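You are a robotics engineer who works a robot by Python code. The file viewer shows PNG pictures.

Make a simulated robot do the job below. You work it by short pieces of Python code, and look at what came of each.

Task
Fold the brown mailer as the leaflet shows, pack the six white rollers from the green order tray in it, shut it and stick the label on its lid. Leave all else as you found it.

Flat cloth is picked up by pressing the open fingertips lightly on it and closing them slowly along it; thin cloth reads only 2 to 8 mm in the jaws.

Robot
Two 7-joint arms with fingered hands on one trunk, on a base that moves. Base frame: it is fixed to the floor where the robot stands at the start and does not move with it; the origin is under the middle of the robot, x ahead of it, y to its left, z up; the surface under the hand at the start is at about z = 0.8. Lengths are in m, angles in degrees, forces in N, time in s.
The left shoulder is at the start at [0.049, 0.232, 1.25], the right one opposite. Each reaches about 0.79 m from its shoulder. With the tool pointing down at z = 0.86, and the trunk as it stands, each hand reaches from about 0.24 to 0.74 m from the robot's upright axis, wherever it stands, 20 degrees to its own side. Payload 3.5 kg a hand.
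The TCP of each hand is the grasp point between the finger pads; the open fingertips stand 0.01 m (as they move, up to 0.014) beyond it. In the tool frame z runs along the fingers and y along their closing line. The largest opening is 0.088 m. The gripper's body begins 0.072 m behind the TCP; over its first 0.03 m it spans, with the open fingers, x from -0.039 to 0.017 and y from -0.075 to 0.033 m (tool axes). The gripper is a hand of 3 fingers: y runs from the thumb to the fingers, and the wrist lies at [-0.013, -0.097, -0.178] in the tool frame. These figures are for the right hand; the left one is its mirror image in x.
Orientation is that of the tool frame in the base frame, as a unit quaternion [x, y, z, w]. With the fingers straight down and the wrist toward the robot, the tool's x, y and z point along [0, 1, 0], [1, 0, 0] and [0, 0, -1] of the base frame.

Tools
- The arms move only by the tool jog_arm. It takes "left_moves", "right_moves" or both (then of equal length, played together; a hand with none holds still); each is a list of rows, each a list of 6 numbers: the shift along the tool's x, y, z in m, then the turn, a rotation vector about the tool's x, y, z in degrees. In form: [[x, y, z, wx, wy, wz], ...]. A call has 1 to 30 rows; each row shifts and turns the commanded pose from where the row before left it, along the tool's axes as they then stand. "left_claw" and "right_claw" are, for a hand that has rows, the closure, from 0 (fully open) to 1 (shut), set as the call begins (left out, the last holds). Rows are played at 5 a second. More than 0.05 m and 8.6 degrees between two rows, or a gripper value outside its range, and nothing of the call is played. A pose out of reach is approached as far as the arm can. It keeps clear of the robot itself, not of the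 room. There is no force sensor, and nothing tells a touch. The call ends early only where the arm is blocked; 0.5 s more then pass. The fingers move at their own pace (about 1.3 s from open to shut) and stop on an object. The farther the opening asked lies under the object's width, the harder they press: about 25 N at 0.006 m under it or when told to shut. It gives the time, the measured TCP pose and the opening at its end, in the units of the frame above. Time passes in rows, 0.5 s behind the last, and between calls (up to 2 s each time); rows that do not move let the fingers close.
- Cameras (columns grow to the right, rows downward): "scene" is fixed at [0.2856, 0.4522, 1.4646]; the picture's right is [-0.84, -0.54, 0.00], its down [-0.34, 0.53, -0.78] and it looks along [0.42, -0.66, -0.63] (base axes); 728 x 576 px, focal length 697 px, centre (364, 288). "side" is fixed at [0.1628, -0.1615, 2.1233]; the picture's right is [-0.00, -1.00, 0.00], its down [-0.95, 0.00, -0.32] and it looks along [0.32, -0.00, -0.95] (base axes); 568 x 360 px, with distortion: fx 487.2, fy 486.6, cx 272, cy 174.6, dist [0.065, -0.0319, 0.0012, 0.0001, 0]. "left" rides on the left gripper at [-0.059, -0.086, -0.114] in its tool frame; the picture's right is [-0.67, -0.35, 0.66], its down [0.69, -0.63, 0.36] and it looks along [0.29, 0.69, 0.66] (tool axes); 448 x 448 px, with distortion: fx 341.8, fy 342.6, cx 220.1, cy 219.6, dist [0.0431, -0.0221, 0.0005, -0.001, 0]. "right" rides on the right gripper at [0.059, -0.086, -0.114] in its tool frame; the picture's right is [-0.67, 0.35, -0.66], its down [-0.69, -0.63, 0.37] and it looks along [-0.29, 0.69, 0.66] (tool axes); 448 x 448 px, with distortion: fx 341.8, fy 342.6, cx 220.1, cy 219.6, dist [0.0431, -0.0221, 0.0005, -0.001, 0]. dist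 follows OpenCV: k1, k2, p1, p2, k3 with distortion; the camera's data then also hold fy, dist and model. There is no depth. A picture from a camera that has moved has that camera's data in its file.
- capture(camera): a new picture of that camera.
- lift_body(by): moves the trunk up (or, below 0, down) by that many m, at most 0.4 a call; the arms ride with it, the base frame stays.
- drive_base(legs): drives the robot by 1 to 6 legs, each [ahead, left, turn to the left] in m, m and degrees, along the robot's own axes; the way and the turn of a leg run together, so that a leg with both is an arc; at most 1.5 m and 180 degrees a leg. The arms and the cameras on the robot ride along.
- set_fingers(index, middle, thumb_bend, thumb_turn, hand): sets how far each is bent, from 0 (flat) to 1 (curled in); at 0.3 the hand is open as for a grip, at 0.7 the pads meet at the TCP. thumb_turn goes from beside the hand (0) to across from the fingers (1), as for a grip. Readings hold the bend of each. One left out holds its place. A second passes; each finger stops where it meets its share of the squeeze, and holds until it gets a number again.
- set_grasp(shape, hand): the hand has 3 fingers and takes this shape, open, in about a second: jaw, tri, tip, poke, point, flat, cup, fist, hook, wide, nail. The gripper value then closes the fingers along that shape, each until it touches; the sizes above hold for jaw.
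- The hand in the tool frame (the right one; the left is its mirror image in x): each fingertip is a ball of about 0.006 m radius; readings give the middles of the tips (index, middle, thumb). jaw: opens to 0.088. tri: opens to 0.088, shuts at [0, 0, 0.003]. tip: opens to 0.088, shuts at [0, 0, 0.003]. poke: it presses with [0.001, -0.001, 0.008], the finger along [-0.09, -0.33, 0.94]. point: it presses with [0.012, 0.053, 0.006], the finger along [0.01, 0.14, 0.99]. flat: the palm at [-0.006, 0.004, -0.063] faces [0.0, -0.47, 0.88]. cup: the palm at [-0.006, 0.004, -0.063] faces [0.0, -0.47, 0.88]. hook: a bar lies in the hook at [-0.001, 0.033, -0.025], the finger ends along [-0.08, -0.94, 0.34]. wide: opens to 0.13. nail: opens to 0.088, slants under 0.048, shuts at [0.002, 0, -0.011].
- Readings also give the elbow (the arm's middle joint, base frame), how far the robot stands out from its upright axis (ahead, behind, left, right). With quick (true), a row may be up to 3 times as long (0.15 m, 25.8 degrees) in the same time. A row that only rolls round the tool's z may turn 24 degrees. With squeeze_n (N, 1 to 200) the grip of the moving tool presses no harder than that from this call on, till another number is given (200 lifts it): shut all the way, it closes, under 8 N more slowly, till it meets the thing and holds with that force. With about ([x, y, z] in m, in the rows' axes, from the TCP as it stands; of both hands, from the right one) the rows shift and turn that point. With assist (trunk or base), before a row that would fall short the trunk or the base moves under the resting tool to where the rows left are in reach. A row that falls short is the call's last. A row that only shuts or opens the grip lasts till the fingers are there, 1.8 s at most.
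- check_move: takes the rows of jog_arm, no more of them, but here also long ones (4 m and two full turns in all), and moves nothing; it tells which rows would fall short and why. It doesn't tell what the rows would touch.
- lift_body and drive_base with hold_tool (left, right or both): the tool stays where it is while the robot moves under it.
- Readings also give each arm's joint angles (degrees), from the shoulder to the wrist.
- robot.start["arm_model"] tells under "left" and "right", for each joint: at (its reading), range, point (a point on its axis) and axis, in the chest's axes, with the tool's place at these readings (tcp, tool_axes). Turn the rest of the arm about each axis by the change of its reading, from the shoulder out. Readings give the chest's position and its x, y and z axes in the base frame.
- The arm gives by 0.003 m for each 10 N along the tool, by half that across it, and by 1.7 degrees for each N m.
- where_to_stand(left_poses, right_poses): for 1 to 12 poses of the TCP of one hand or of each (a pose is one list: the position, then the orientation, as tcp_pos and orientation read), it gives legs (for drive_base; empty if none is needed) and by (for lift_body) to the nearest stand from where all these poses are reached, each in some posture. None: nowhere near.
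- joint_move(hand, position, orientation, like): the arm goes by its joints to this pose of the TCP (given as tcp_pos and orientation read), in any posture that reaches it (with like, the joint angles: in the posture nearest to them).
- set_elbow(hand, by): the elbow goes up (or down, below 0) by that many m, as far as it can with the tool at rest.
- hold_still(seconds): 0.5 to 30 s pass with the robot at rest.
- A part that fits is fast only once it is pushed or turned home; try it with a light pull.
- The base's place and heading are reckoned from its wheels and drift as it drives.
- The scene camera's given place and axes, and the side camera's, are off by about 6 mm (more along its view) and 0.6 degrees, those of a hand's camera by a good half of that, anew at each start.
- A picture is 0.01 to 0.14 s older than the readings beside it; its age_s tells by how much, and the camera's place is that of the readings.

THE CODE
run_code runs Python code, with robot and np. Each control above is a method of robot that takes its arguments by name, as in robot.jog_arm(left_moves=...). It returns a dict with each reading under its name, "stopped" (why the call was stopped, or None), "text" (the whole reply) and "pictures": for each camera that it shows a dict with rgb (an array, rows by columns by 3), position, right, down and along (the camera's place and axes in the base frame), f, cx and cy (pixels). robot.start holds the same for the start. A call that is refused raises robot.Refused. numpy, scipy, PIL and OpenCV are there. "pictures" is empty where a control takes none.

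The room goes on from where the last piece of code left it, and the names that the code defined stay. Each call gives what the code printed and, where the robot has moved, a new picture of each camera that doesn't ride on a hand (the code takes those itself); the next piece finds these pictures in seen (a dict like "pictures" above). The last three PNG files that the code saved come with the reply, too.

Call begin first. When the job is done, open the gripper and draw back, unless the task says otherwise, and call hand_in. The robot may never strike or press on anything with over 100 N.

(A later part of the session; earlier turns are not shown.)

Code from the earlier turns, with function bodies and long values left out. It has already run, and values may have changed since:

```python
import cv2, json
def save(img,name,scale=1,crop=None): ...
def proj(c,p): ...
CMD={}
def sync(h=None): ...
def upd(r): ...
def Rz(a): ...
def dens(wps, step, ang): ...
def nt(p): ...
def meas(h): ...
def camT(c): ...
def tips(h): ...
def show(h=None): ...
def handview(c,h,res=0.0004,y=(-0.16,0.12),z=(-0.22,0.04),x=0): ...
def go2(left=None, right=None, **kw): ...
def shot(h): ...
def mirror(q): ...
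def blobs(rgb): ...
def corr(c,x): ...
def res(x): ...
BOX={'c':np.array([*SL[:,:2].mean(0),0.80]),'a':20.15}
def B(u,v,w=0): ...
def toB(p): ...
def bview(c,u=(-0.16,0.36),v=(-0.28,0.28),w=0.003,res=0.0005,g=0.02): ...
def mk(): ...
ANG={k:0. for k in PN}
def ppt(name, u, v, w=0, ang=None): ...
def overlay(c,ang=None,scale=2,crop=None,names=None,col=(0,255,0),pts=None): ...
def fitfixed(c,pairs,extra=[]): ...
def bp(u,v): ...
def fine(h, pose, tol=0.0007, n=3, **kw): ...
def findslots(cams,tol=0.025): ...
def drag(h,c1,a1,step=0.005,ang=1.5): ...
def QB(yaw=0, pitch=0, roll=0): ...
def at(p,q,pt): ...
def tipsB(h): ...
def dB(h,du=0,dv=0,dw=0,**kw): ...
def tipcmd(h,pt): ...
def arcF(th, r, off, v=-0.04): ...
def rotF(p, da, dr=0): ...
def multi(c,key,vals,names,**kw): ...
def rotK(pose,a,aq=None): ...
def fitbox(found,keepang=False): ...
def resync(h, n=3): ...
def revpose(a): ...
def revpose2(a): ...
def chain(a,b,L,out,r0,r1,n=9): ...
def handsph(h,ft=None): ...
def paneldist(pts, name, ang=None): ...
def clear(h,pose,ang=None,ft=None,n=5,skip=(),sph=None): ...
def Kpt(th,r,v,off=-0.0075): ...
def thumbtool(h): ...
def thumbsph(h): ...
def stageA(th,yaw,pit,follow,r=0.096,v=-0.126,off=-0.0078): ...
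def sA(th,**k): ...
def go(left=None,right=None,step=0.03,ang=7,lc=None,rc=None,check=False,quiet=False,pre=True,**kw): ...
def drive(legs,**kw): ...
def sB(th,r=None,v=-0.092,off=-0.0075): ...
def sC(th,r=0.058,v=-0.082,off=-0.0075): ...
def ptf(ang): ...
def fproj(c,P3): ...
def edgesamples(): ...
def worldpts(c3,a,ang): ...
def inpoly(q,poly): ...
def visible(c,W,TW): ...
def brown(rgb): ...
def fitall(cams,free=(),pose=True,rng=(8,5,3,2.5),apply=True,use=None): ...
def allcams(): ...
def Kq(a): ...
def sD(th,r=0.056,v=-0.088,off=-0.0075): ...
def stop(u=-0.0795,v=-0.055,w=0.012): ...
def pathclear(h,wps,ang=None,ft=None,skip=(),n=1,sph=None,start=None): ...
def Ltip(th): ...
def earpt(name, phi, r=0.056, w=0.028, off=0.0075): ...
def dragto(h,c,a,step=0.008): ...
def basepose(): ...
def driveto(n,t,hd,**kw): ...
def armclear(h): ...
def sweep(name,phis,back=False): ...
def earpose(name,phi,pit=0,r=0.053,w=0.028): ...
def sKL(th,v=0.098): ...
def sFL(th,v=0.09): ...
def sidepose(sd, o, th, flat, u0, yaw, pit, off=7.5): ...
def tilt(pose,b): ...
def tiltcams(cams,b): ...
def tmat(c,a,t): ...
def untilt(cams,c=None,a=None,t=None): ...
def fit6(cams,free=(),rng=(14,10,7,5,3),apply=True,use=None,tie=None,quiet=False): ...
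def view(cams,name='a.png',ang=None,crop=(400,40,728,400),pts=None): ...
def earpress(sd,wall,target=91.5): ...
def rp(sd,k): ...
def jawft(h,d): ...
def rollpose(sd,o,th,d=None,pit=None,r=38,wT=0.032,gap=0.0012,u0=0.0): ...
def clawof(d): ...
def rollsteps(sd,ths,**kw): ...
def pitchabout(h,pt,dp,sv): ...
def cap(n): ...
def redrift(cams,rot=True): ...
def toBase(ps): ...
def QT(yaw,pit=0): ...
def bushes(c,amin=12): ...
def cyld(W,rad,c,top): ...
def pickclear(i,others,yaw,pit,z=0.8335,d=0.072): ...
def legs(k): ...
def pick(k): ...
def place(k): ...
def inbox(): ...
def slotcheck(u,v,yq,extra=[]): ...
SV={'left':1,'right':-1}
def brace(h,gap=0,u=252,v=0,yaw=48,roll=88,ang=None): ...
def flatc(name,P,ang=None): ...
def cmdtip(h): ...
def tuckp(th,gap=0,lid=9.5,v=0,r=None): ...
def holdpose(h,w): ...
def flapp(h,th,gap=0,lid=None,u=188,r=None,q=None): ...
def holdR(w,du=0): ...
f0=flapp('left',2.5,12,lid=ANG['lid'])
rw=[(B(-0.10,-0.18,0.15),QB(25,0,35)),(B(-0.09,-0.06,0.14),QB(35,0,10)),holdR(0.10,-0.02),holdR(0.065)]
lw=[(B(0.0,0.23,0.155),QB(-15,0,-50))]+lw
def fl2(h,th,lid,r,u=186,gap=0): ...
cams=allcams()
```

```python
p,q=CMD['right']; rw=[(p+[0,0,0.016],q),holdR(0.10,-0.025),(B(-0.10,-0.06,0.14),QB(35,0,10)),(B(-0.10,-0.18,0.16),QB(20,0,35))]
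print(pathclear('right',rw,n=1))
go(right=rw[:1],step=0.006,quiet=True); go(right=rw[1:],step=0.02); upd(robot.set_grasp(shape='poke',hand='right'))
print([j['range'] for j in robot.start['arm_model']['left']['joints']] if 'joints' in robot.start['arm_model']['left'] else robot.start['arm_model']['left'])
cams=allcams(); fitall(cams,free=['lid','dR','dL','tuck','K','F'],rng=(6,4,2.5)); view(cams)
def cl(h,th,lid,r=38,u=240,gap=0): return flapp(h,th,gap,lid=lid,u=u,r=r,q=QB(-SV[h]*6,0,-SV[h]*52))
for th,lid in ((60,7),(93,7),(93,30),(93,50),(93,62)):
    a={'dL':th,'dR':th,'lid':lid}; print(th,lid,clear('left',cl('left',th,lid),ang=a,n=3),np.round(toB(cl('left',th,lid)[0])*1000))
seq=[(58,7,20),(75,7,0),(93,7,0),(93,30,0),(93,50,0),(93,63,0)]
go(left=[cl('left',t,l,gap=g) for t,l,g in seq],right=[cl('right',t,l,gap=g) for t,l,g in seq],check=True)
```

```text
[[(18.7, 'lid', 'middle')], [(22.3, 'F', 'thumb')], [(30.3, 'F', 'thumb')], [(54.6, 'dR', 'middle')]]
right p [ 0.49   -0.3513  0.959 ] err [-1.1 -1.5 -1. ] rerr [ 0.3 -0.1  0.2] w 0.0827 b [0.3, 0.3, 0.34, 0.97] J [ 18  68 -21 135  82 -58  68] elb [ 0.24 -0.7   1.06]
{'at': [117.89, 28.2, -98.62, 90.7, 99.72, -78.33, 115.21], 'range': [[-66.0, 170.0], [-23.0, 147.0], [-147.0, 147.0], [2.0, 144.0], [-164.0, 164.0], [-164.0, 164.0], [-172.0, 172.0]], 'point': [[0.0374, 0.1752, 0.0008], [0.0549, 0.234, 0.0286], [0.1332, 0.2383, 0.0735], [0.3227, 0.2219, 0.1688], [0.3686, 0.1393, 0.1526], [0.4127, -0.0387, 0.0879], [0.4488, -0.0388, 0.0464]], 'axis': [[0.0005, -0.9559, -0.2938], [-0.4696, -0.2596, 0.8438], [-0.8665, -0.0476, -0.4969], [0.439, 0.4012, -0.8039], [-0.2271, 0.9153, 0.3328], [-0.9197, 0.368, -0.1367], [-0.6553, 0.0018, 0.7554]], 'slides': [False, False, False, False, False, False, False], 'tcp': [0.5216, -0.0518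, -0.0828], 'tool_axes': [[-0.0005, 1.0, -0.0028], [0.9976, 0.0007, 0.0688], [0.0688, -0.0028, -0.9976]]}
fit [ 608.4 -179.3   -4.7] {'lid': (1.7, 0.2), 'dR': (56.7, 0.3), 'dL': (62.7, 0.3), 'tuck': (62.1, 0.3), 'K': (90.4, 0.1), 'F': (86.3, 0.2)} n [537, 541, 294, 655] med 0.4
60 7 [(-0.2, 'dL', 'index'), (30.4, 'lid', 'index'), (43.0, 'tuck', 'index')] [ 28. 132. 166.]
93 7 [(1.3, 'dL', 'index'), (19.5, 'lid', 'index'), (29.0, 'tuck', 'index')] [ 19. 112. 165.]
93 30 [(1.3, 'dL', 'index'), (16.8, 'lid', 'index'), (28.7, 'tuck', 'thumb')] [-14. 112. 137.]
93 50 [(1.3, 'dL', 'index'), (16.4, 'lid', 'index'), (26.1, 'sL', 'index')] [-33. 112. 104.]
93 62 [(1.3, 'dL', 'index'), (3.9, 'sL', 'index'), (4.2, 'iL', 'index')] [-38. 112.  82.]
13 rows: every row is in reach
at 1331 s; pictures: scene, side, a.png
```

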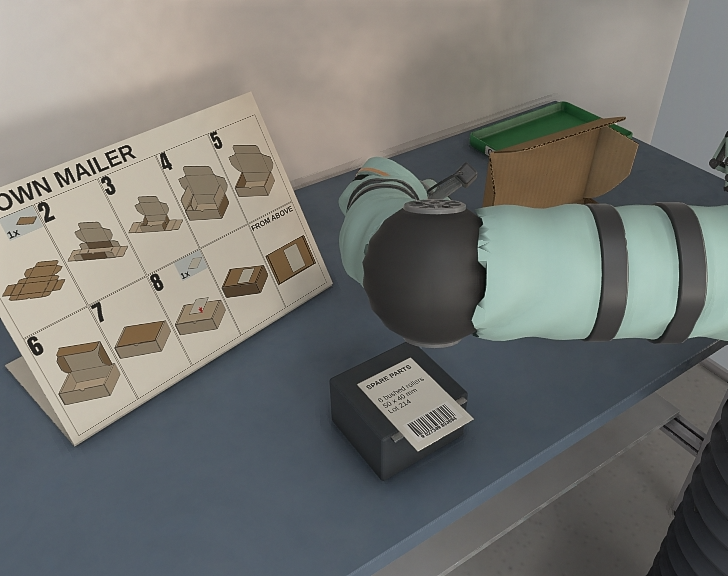

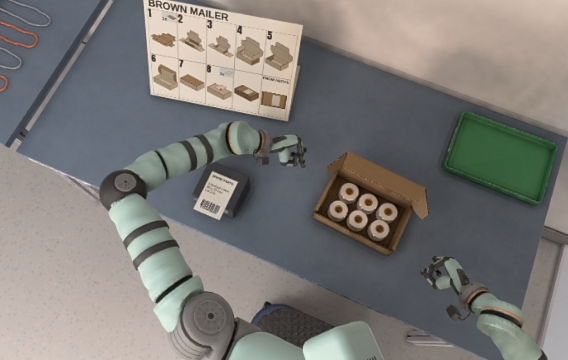

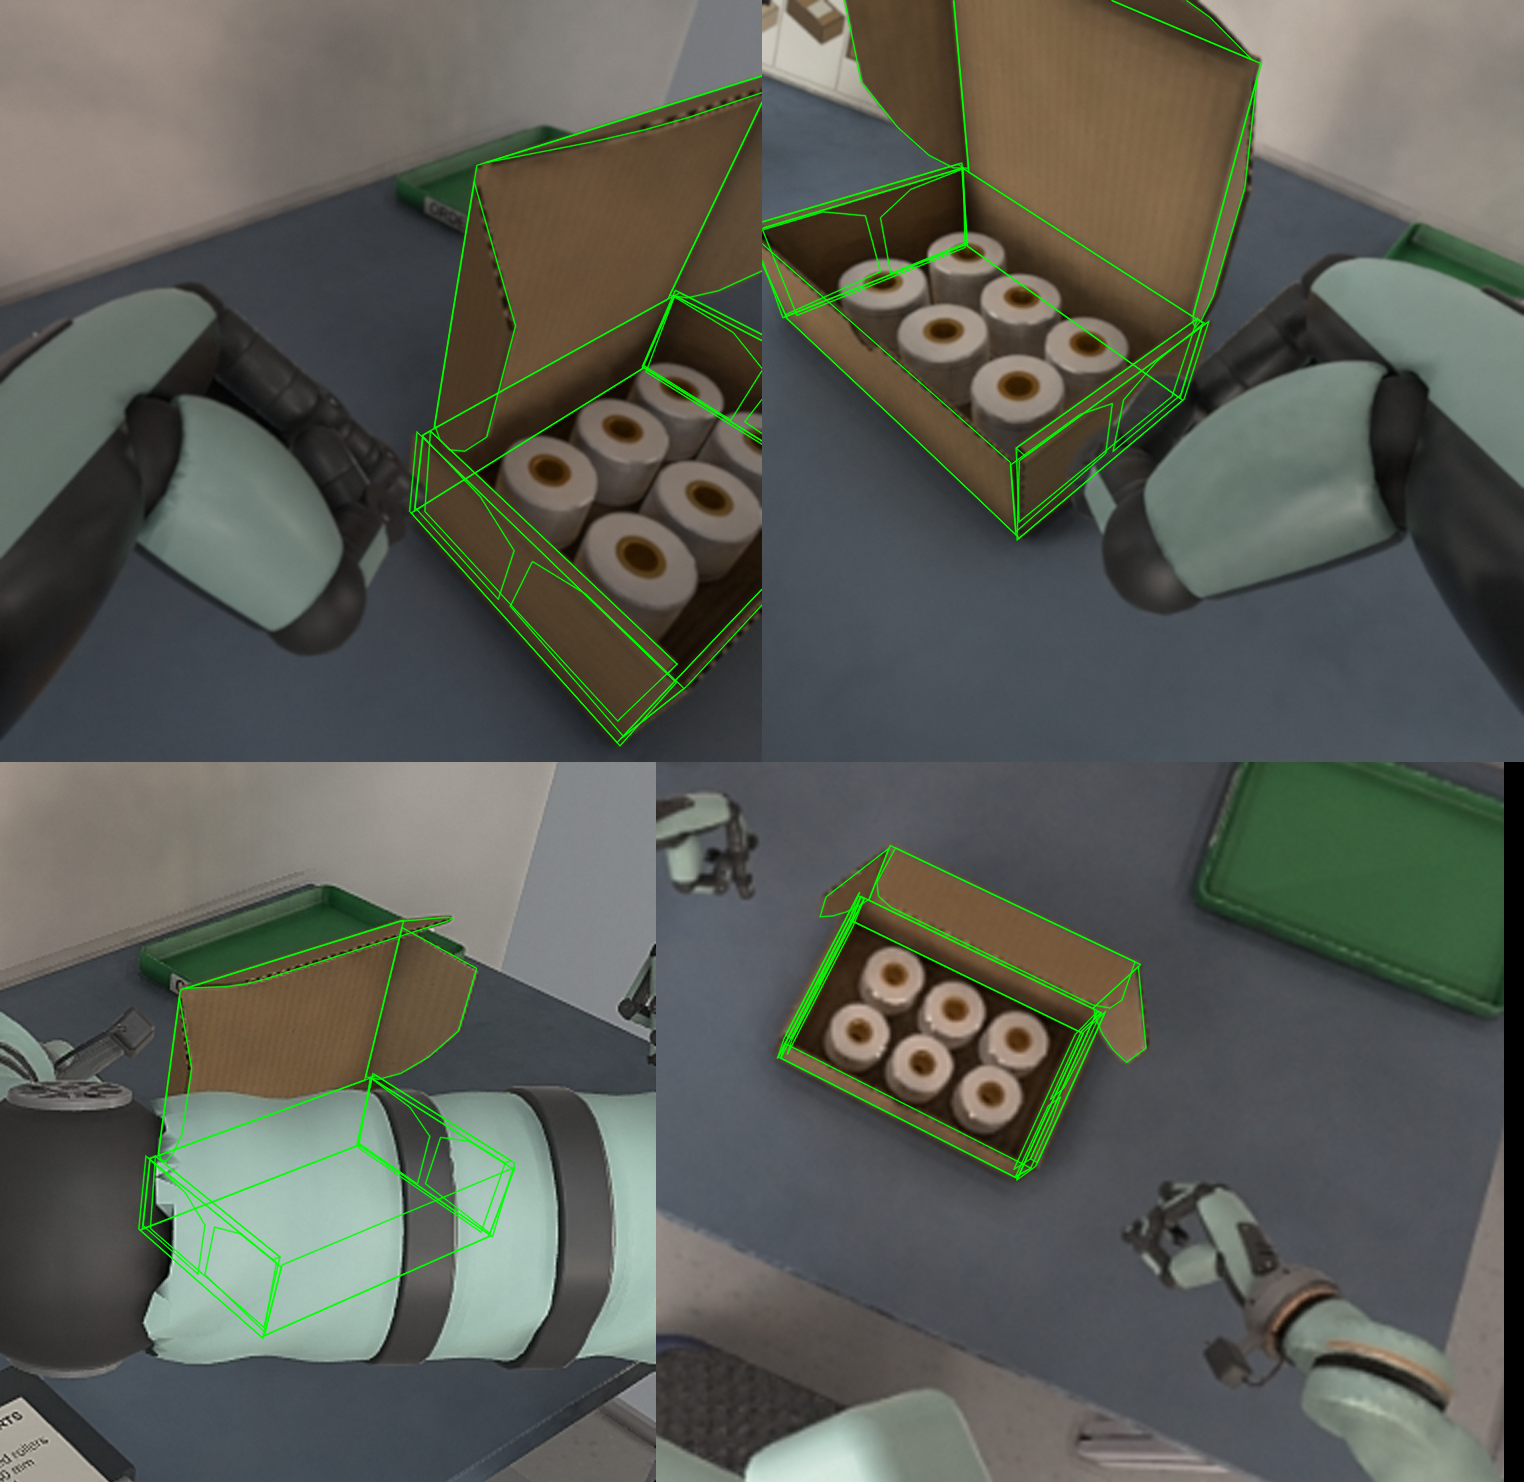

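```python
def cl(h,th,lid,r=37,u=242,gap=0): return flapp(h,th,gap,lid=lid,u=u,r=r,q=QB(-SV[h]*6,0,-SV[h]*52))
def both(seq,**kw): 
    st=kw.pop('step',0.004); go(left=[cl('left',*s,**kw) for s in seq],right=[cl('right',*s,**kw) for s in seq],step=st)
print(pathclear('right',[cl('right',57,2,gap=45),cl('right',57,2,gap=12)]),pathclear('left',[cl('left',57,2,gap=45),cl('left',57,2,gap=12)]))
go(left=[cl('left',57,2,gap=45),cl('left',57,2,gap=12)],right=[cl('right',57,2,gap=45),cl('right',57,2,gap=12)],step=0.02,quiet=True); resync('left'); resync('right')
both([(57,2,40),(65,2,39.5),(75,2,38.5),(85,2,37.5),(94,2,37)],step=0.003); print(armclear('left'))
ANG.update(dL=90,dR=90); cams=allcams(); fitall(cams,free=['lid','dR','dL'],rng=(8,6,4,2.5)); view(cams); print(flatc('dL',tips('left')[0]),flatc('dR',tips('right')[0]))
```

```text
[[(28.3, 'dR', 'index')], [(9.7, 'dR', 'index')]] [[(43.5, 'dL', 'index')], [(15.3, 'dL', 'index')]]
left p [ 0.6463 -0.0713  0.9713] err [ 0.1 -0.4  0.7] rerr [ 0.1 -0.2 -0.1] w 0.0 b [0.7, 0.93, 1.0, 1.0] J [ 84  69 -99 101  -5   9 152] elb [0.39 0.26 1.21]
right p [ 0.6262 -0.2955  0.9724] err [-1.7 -3.1  1.8] rerr [-0.3 -0.1 -0.1] w 0.0001 b [0.7, 0.93, 1.0, 1.0] J [ 34  48 -28 112  74 -54  77] elb [ 0.32 -0.63  1.01]
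{'disp': 134, 'table': 220, 'leaflet': 151, 'tray': 489}
fit [ 608.7 -178.6   -4.5] {'lid': (2.1, 0.1), 'dR': (88.1, 0.4), 'dL': (100.1, 0.4)} n [329, 297, 284, 687] med 0.43
[241.3 136.3 -10. ] [ 244.2 -141.6   -6.8]
at 1339 s; pictures: scene, side, a.png
```

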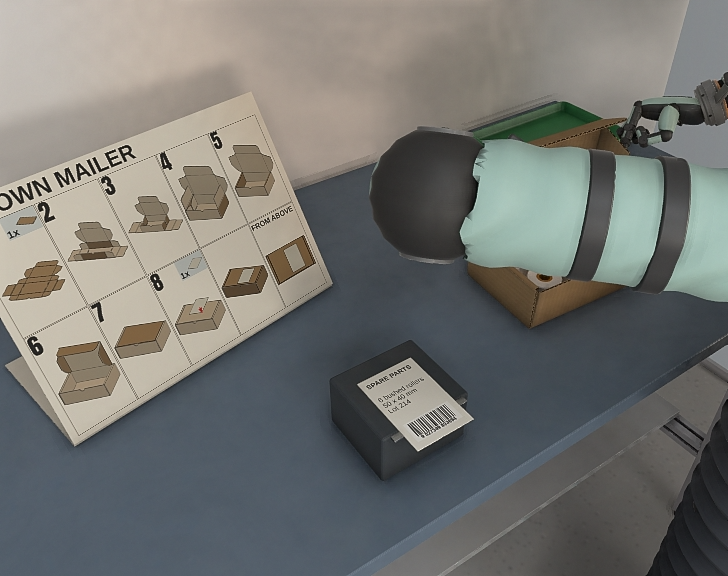

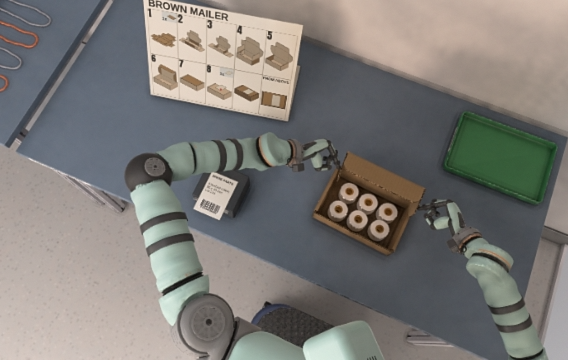

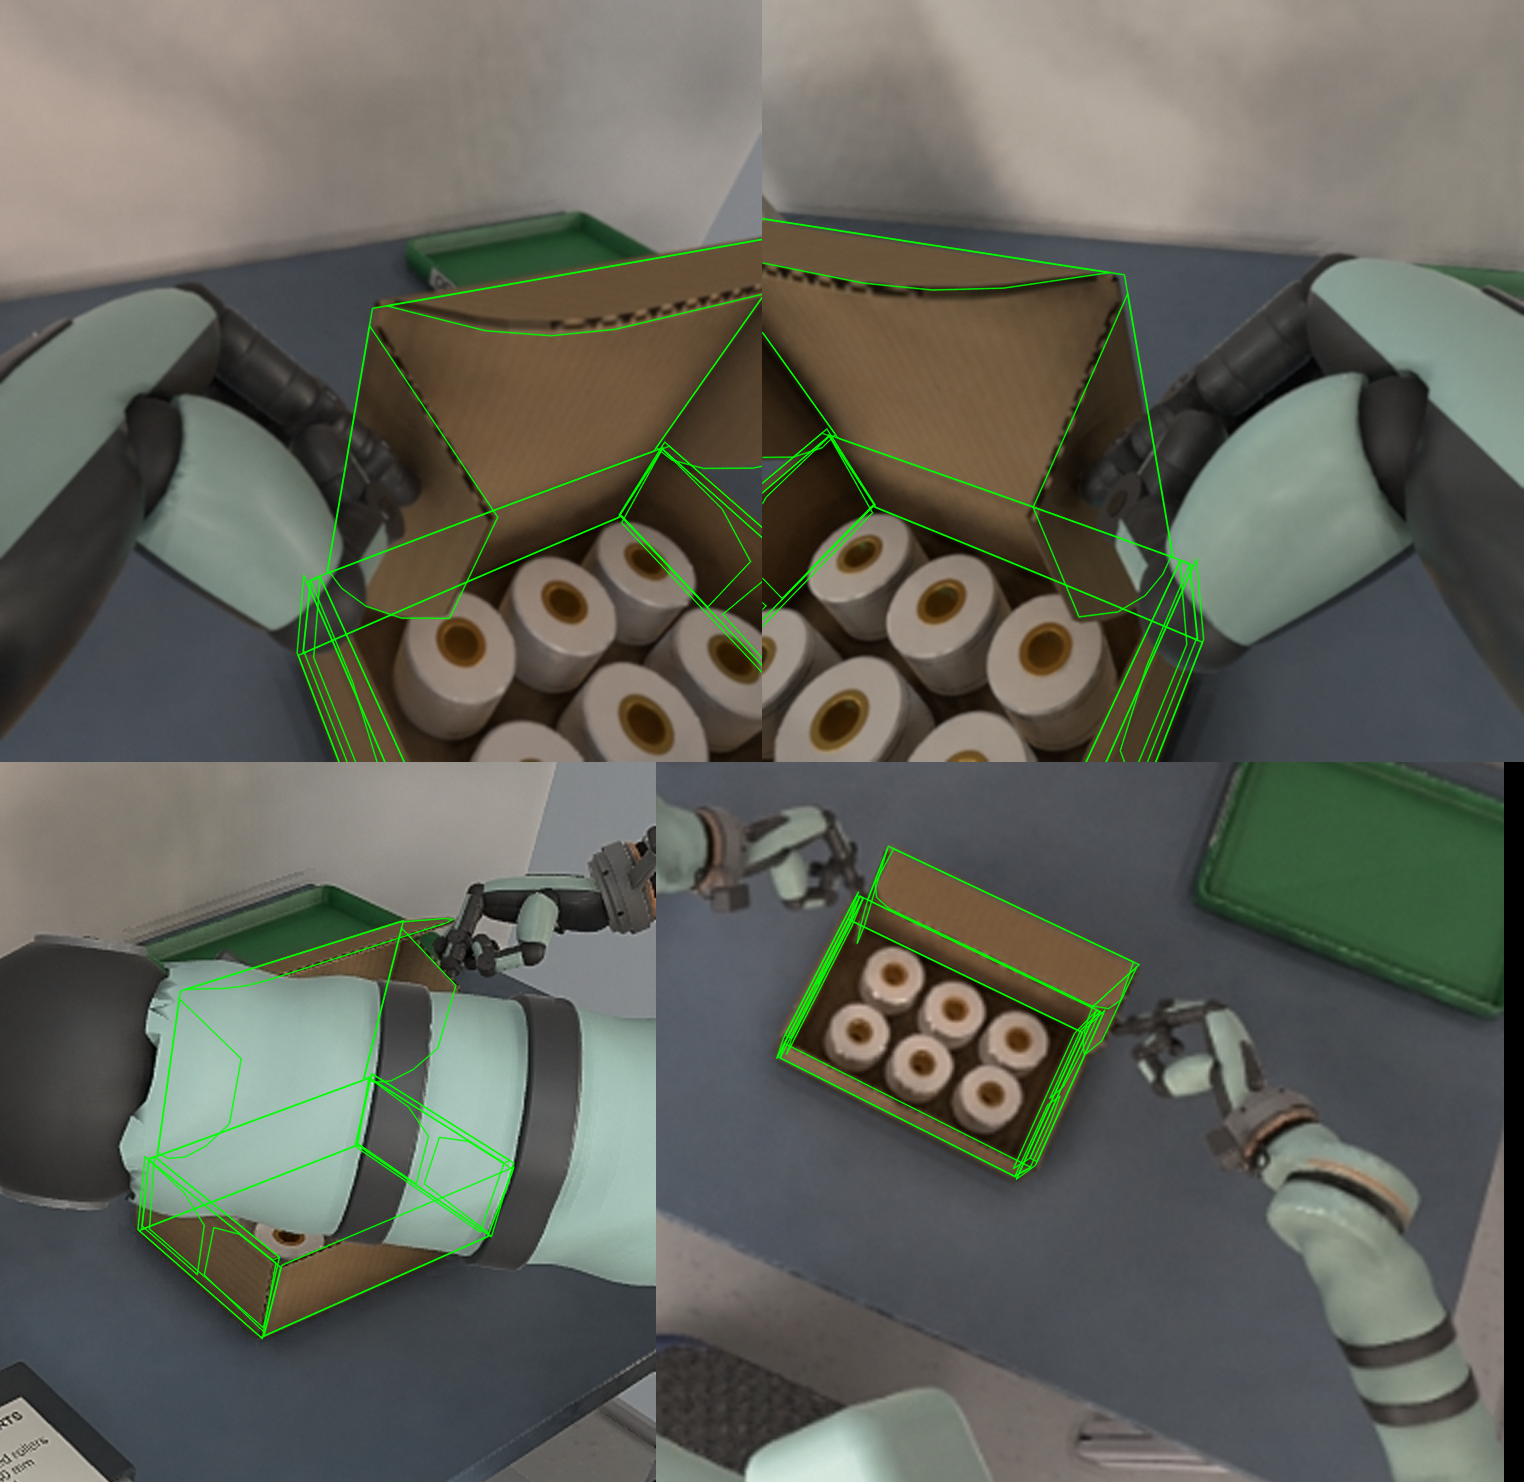

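```python
def close2(lids,tl=91,tr=97.5,step=0.004):
    go(left=[cl('left',tl,l) for l in lids],right=[cl('right',tr,l) for l in lids],step=step)
close2([2],step=0.002); close2([6,10,14,18,22,26,30]); print(armclear('left'))
ANG.update(dL=95,dR=93,lid=28); cams=allcams(); fitall(cams,free=['lid','dR','dL'],rng=(8,6,4,2.5)); view(cams); print(flatc('dL',tips('left')[0]),flatc('dR',tips('right')[0]))
```

```text
left p [ 0.6482 -0.0685  0.9707] err [ 1.6 -0.3  0.1] rerr [-0.4  0.2  0. ] w 0.0 b [0.72, 0.93, 1.0, 1.0] J [ 84  69 -98 100  -5   9 152] elb [0.39 0.26 1.21]
right p [ 0.6254 -0.2927  0.9708] err [-3.1 -3.5  0.2] rerr [-0.3 -0.1 -0.2] w 0.0001 b [0.71, 0.93, 1.0, 1.0] J [ 34  47 -28 111  73 -54  77] elb [ 0.32 -0.63  1.01]
left p [ 0.604  -0.0651  0.9379] err [ 0.5 -0.3 -1.3] rerr [-0.4  0.2  0. ] w 0.0 b [0.71, 0.93, 1.0, 1.0] J [ 74  72 -92 108  -4   3 148] elb [0.36 0.28 1.18]
right p [ 0.5855 -0.287   0.9382] err [ 0.  -1.2 -0.8] rerr [-0.2 -0.  -0.2] w 0.0001 b [0.72, 0.93, 1.0, 1.0] J [ 26  46 -28 118  66 -53  79] elb [ 0.28 -0.63  0.98]
{'disp': 99, 'table': 186, 'leaflet': 193, 'tray': 503}
fit [ 609.1 -179.8   -4.6] {'lid': (28.9, 0.1), 'dR': (98.4, 1.1), 'dL': (91.4, 1.0)} n [112, 131, 49, 450] med 0.55
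[240.7 142.5  -8.7] [ 243.7 -144.2   -9.9]
at 1344 s; pictures: scene, side, a.png
```

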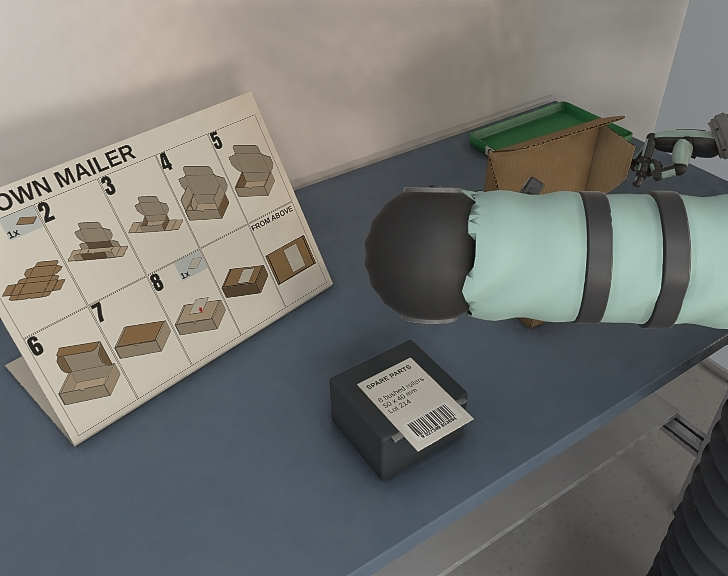

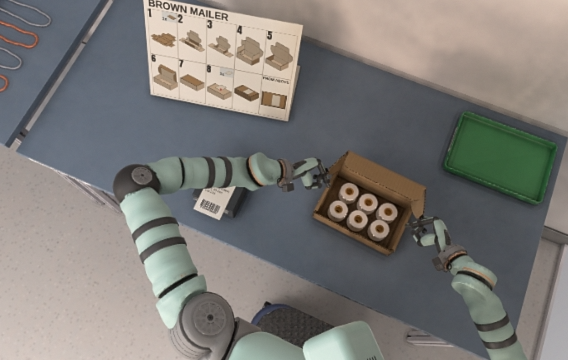

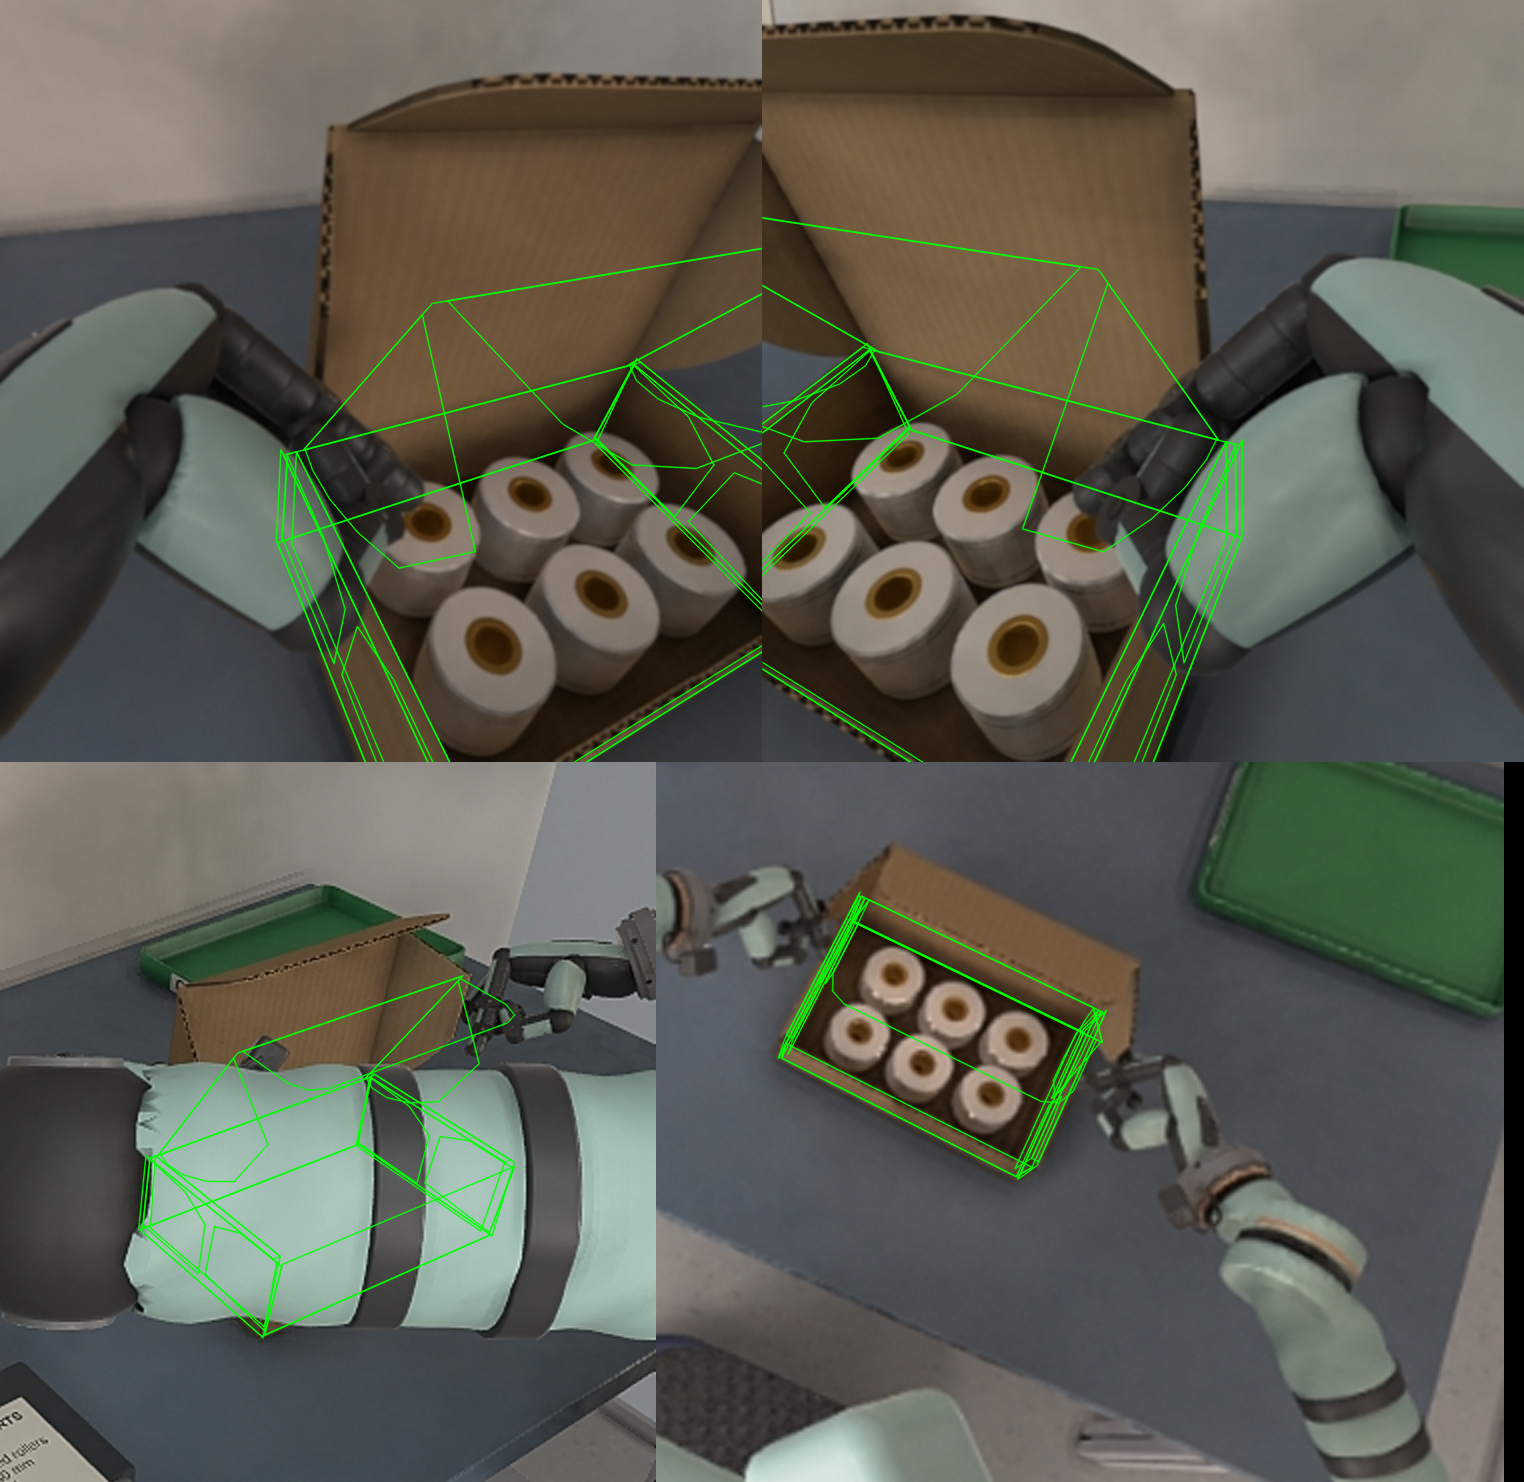

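```python
ANG.update(dL=68,dR=62,lid=2); fitall(cams,free=['lid','dR','dL','tuck','K'],rng=(10,8,6,4,2.5)); print(flatc('dL',tips('left')[0]),flatc('dR',tips('right')[0]))
w={}
for h in ('left','right'):
    p,q=CMD[h]; s=SV[h]; w[h]=[(p+Rz(BOX['a']).apply([-0.012,0,0]),q),(p+Rz(BOX['a']).apply([-0.012,s*0.06,0.005]),q),(B(0.03,s*0.185,0.135),QB(-s*10,0,-s*60))]
    print(pathclear(h,w[h]))
go(**w,step=0.012)
cams=allcams(); fitall(cams,free=['lid','dR','dL','tuck','K'],rng=(6,4,2.5)); view(cams)
save(np.hstack([cams[0]['rgb'],cams[1]['rgb']]),'b.png',2)
```

```text
fit [ 610.1 -179.7   -3.9] {'lid': (-0.6, 0.3), 'dR': (70.5, 0.4), 'dL': (67.4, 0.4), 'tuck': (60.2, 0.2), 'K': (92.0, 0.2)} n [390, 385, 259, 683] med 0.56
[210.1 180.6  24.1] [ 211.6 -186.    25.7]
[[(-0.2, 'dL', 'index')], [(14.9, 'dL', 'index')], [(44.9, 'dL', 'index')]]
[[(1.6, 'dR', 'index')], [(15.3, 'dR', 'index')], [(46.7, 'dR', 'index')]]
left p [0.6551 0.0035 0.9322] err [ 2.4  0.7 -2.8] rerr [-0.3 -0.1  0.2] w 0.0 b [0.71, 0.93, 1.0, 1.0] J [ 65  69 -84  83  -8  36 133] elb [0.36 0.28 1.15]
right p [ 0.6252 -0.3669  0.9353] err [-2.2 -0.6  0.3] rerr [-0.3 -0.1  0.2] w 0.0001 b [0.72, 0.93, 1.0, 1.0] J [ 26  52 -23  99 108 -45  37] elb [ 0.28 -0.65  1.01]
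fit [ 608.9 -178.7   -4.7] {'lid': (-0.4, 0.2), 'dR': (67.2, 0.4), 'dL': (69.2, 0.3), 'tuck': (62.7, 0.3), 'K': (91.3, 0.2)} n [336, 370, 382, 669] med 0.45
at 1347 s; pictures: scene, side, a.png, b.png
```

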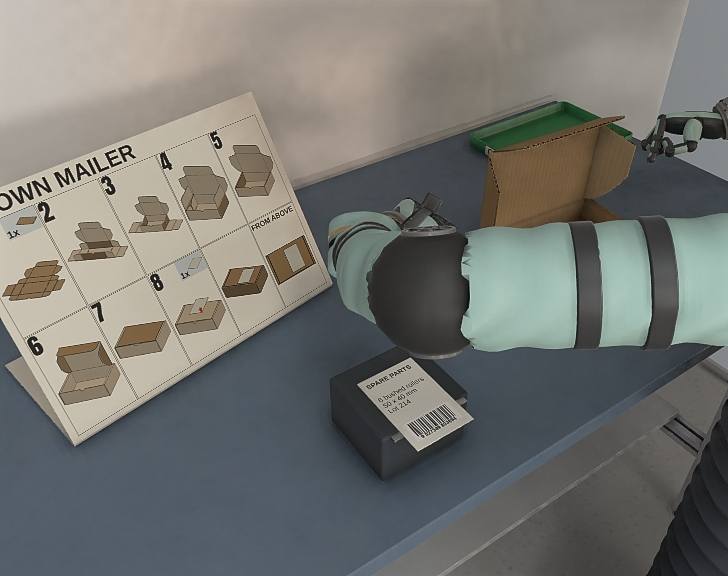

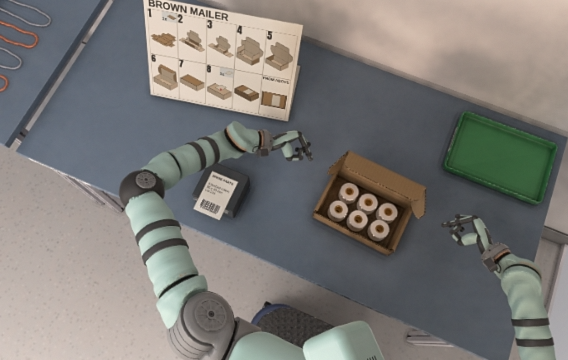

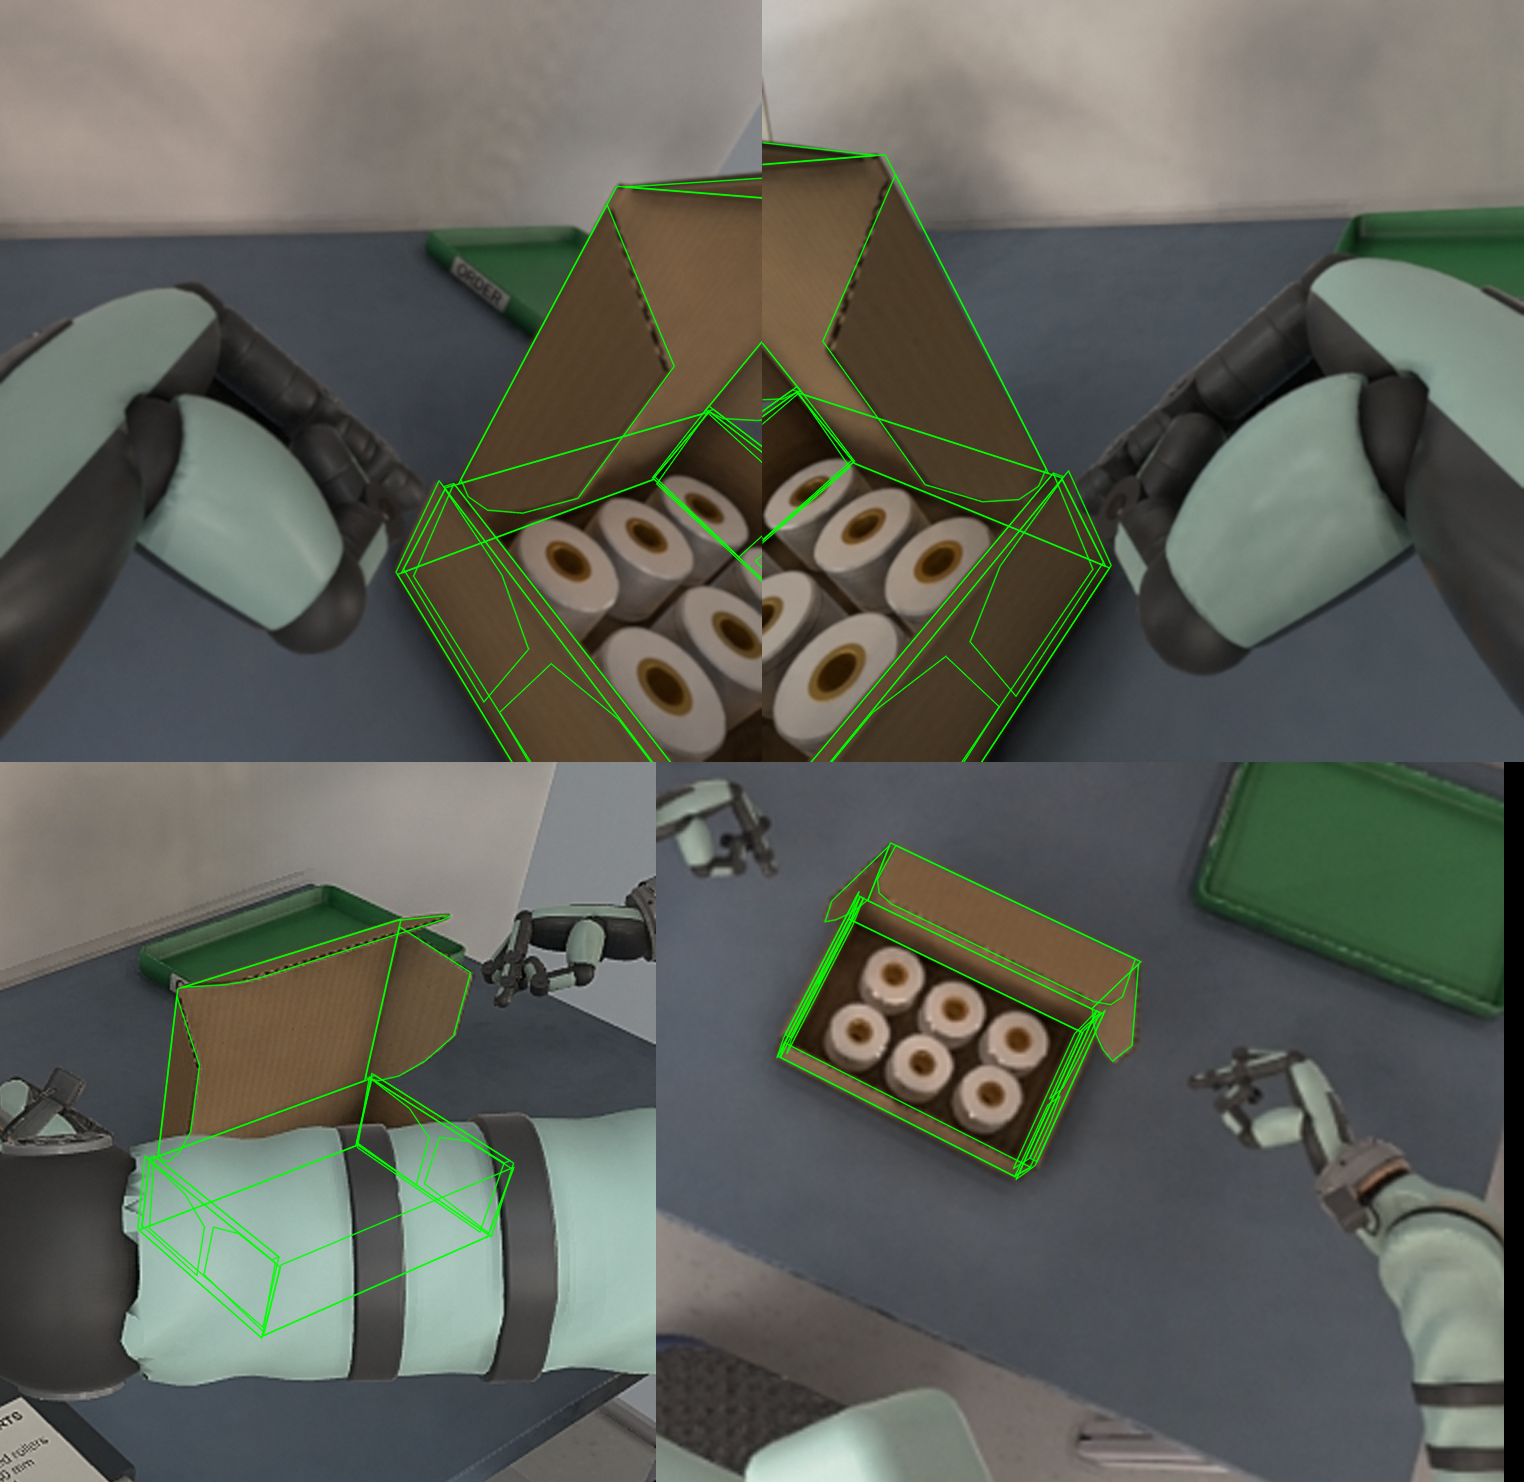

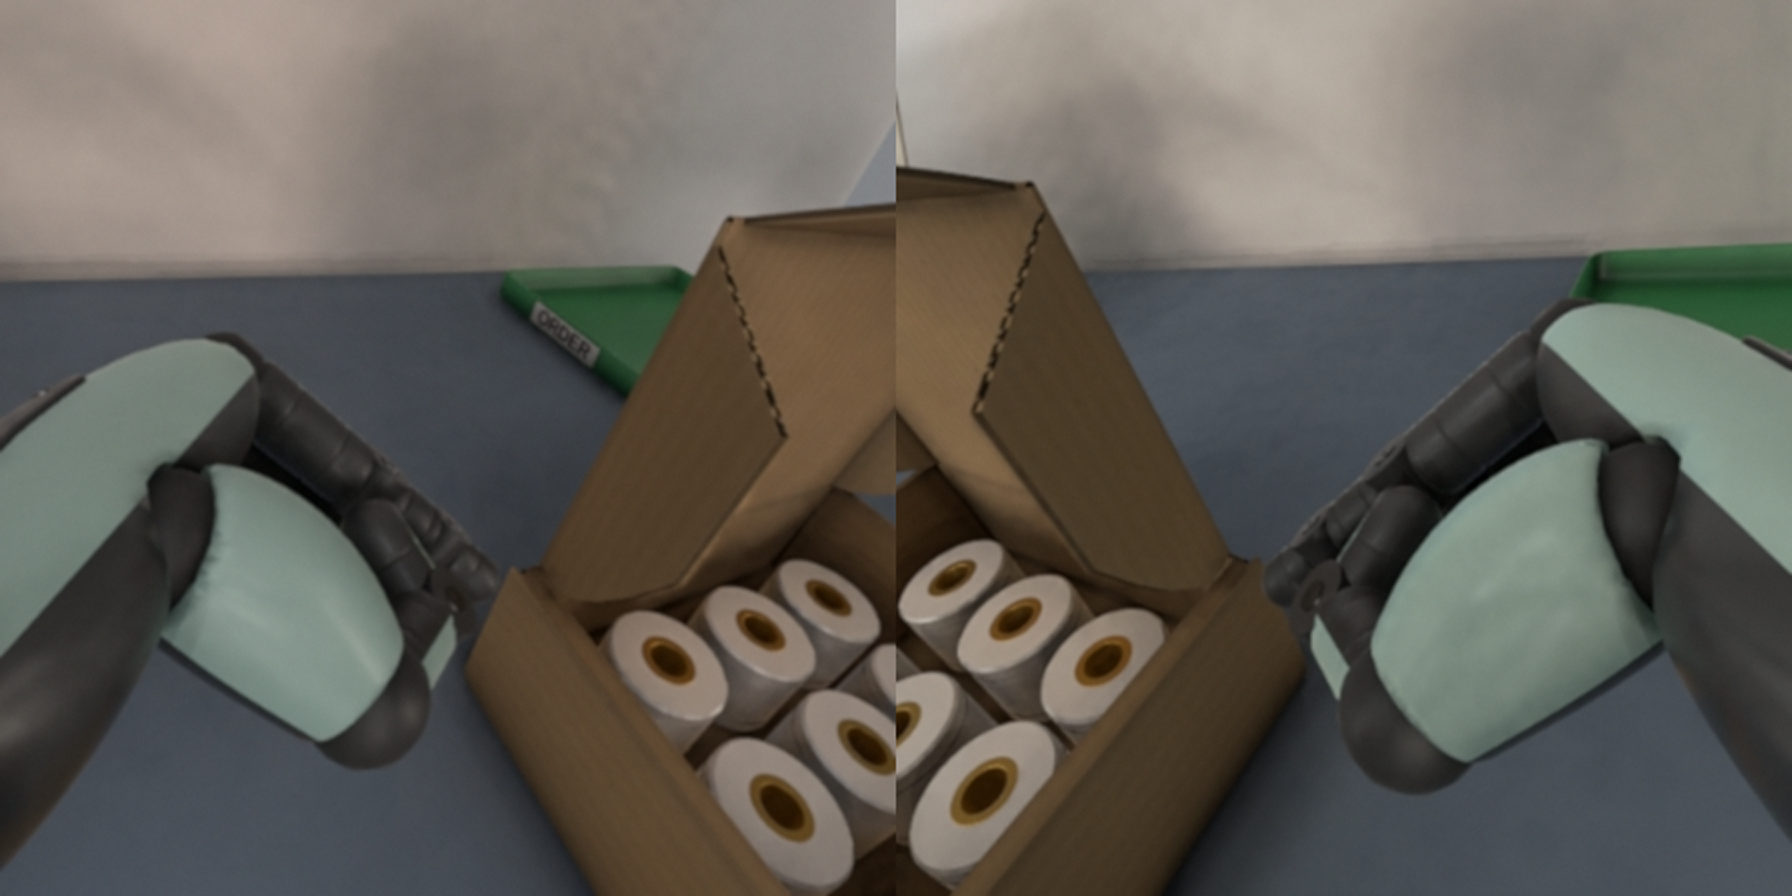

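```python
go(left=[cl('left',65,0,gap=14)],right=[cl('right',65,0,gap=14)],step=0.02,quiet=True); resync('left'); resync('right')
go(left=[cl('left',t,0,r=r) for t,r in [(65,39),(78,38),(91,37)]],right=[cl('right',t,0,r=r) for t,r in [(65,39),(80,38),(95,37)]],step=0.003,quiet=True)
ANG.update(dL=94,dR=92); ims=[]
for l in (0,5,10):
    if l: go(left=cl('left',91,l),right=cl('right',95,l),step=0.002,quiet=True); ANG['lid']+=3
    cams=allcams(); fitall(cams,free=['lid','dR','dL'],rng=(8,6,4,2.5),pose=False); print(l,flatc('dL',tips('left')[0]),flatc('dR',tips('right')[0]))
    ims.append(np.hstack([overlay(c,scale=1.5) for c in cams[:2]]))
save(np.vstack(ims),'a.png')
```

```text
fit [ 608.9 -178.7   -4.7] {'lid': (-0.6, 0.0), 'dR': (97.8, 0.5), 'dL': (95.3, 0.4)} n [309, 299, 286, 645] med 0.48
0 [240.9 140.3 -12.2] [ 242.5 -137.7   -8.5]
fit [ 608.9 -178.7   -4.7] {'lid': (2.9, 0.0), 'dR': (97.8, 0.5), 'dL': (93.2, 0.4)} n [344, 315, 274, 614] med 0.47
5 [240.1 141.1 -10.4] [ 242.4 -142.7   -9.3]
fit [ 608.9 -178.7   -4.7] {'lid': (4.8, 0.0), 'dR': (96.4, 0.4), 'dL': (92.1, 0.4)} n [373, 327, 250, 590] med 0.38
10 [238.8 147.  -10.4] [ 239.7 -151.1   -8.5]
at 1357 s; pictures: scene, side
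```

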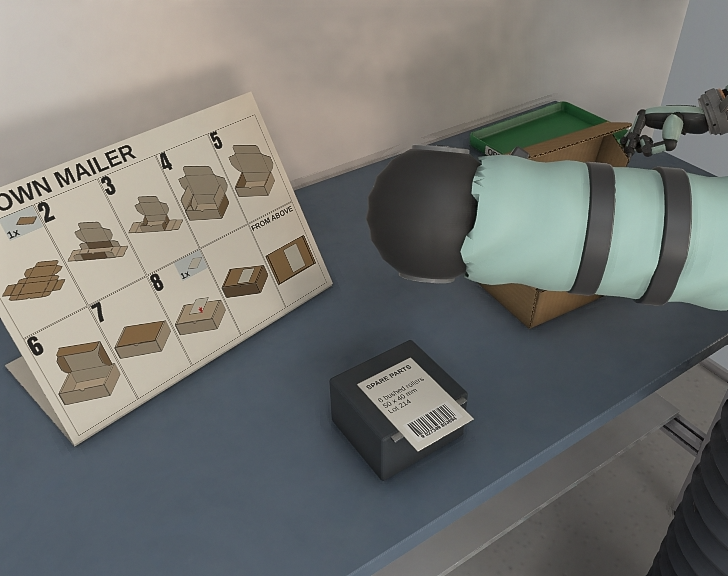

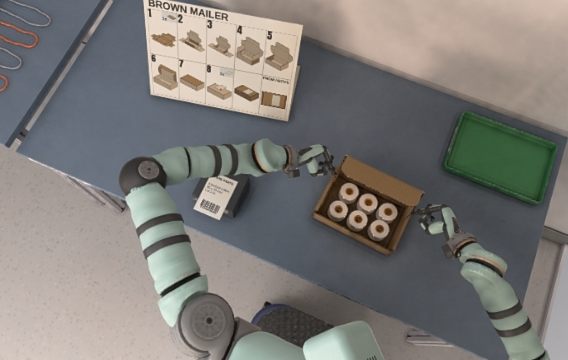

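View /tmp/a.png

```text
The path /tmp/a.png does not exist. Please provide a valid path.
```

```python
import os; print(os.getcwd())
save(np.hstack([cams[0]['rgb'],cams[1]['rgb']]),'b.png',2)
def crop(c,P,half=50,sc=8):
    u,v=np.round(proj(c,P)).astype(int).ravel(); u=int(np.clip(u,half,c['rgb'].shape[1]-half)); v=int(np.clip(v,half,c['rgb'].shape[0]-half))
    im=c['rgb'][v-half:v+half,u-half:u+half].astype('f4'); im=np.clip((im/255)**0.7*300,0,255).astype('u1')
    return cv2.resize(im,None,fx=sc,fy=sc,interpolation=cv2.INTER_CUBIC)
save(np.hstack([crop(cams[0],B(0.055,-0.104,0.075)),crop(cams[1],B(0.055,0.104,0.075))]),'c.png')
```

```text
/workdir/runs/start0
at 1357 s; pictures: b.png, c.png
```

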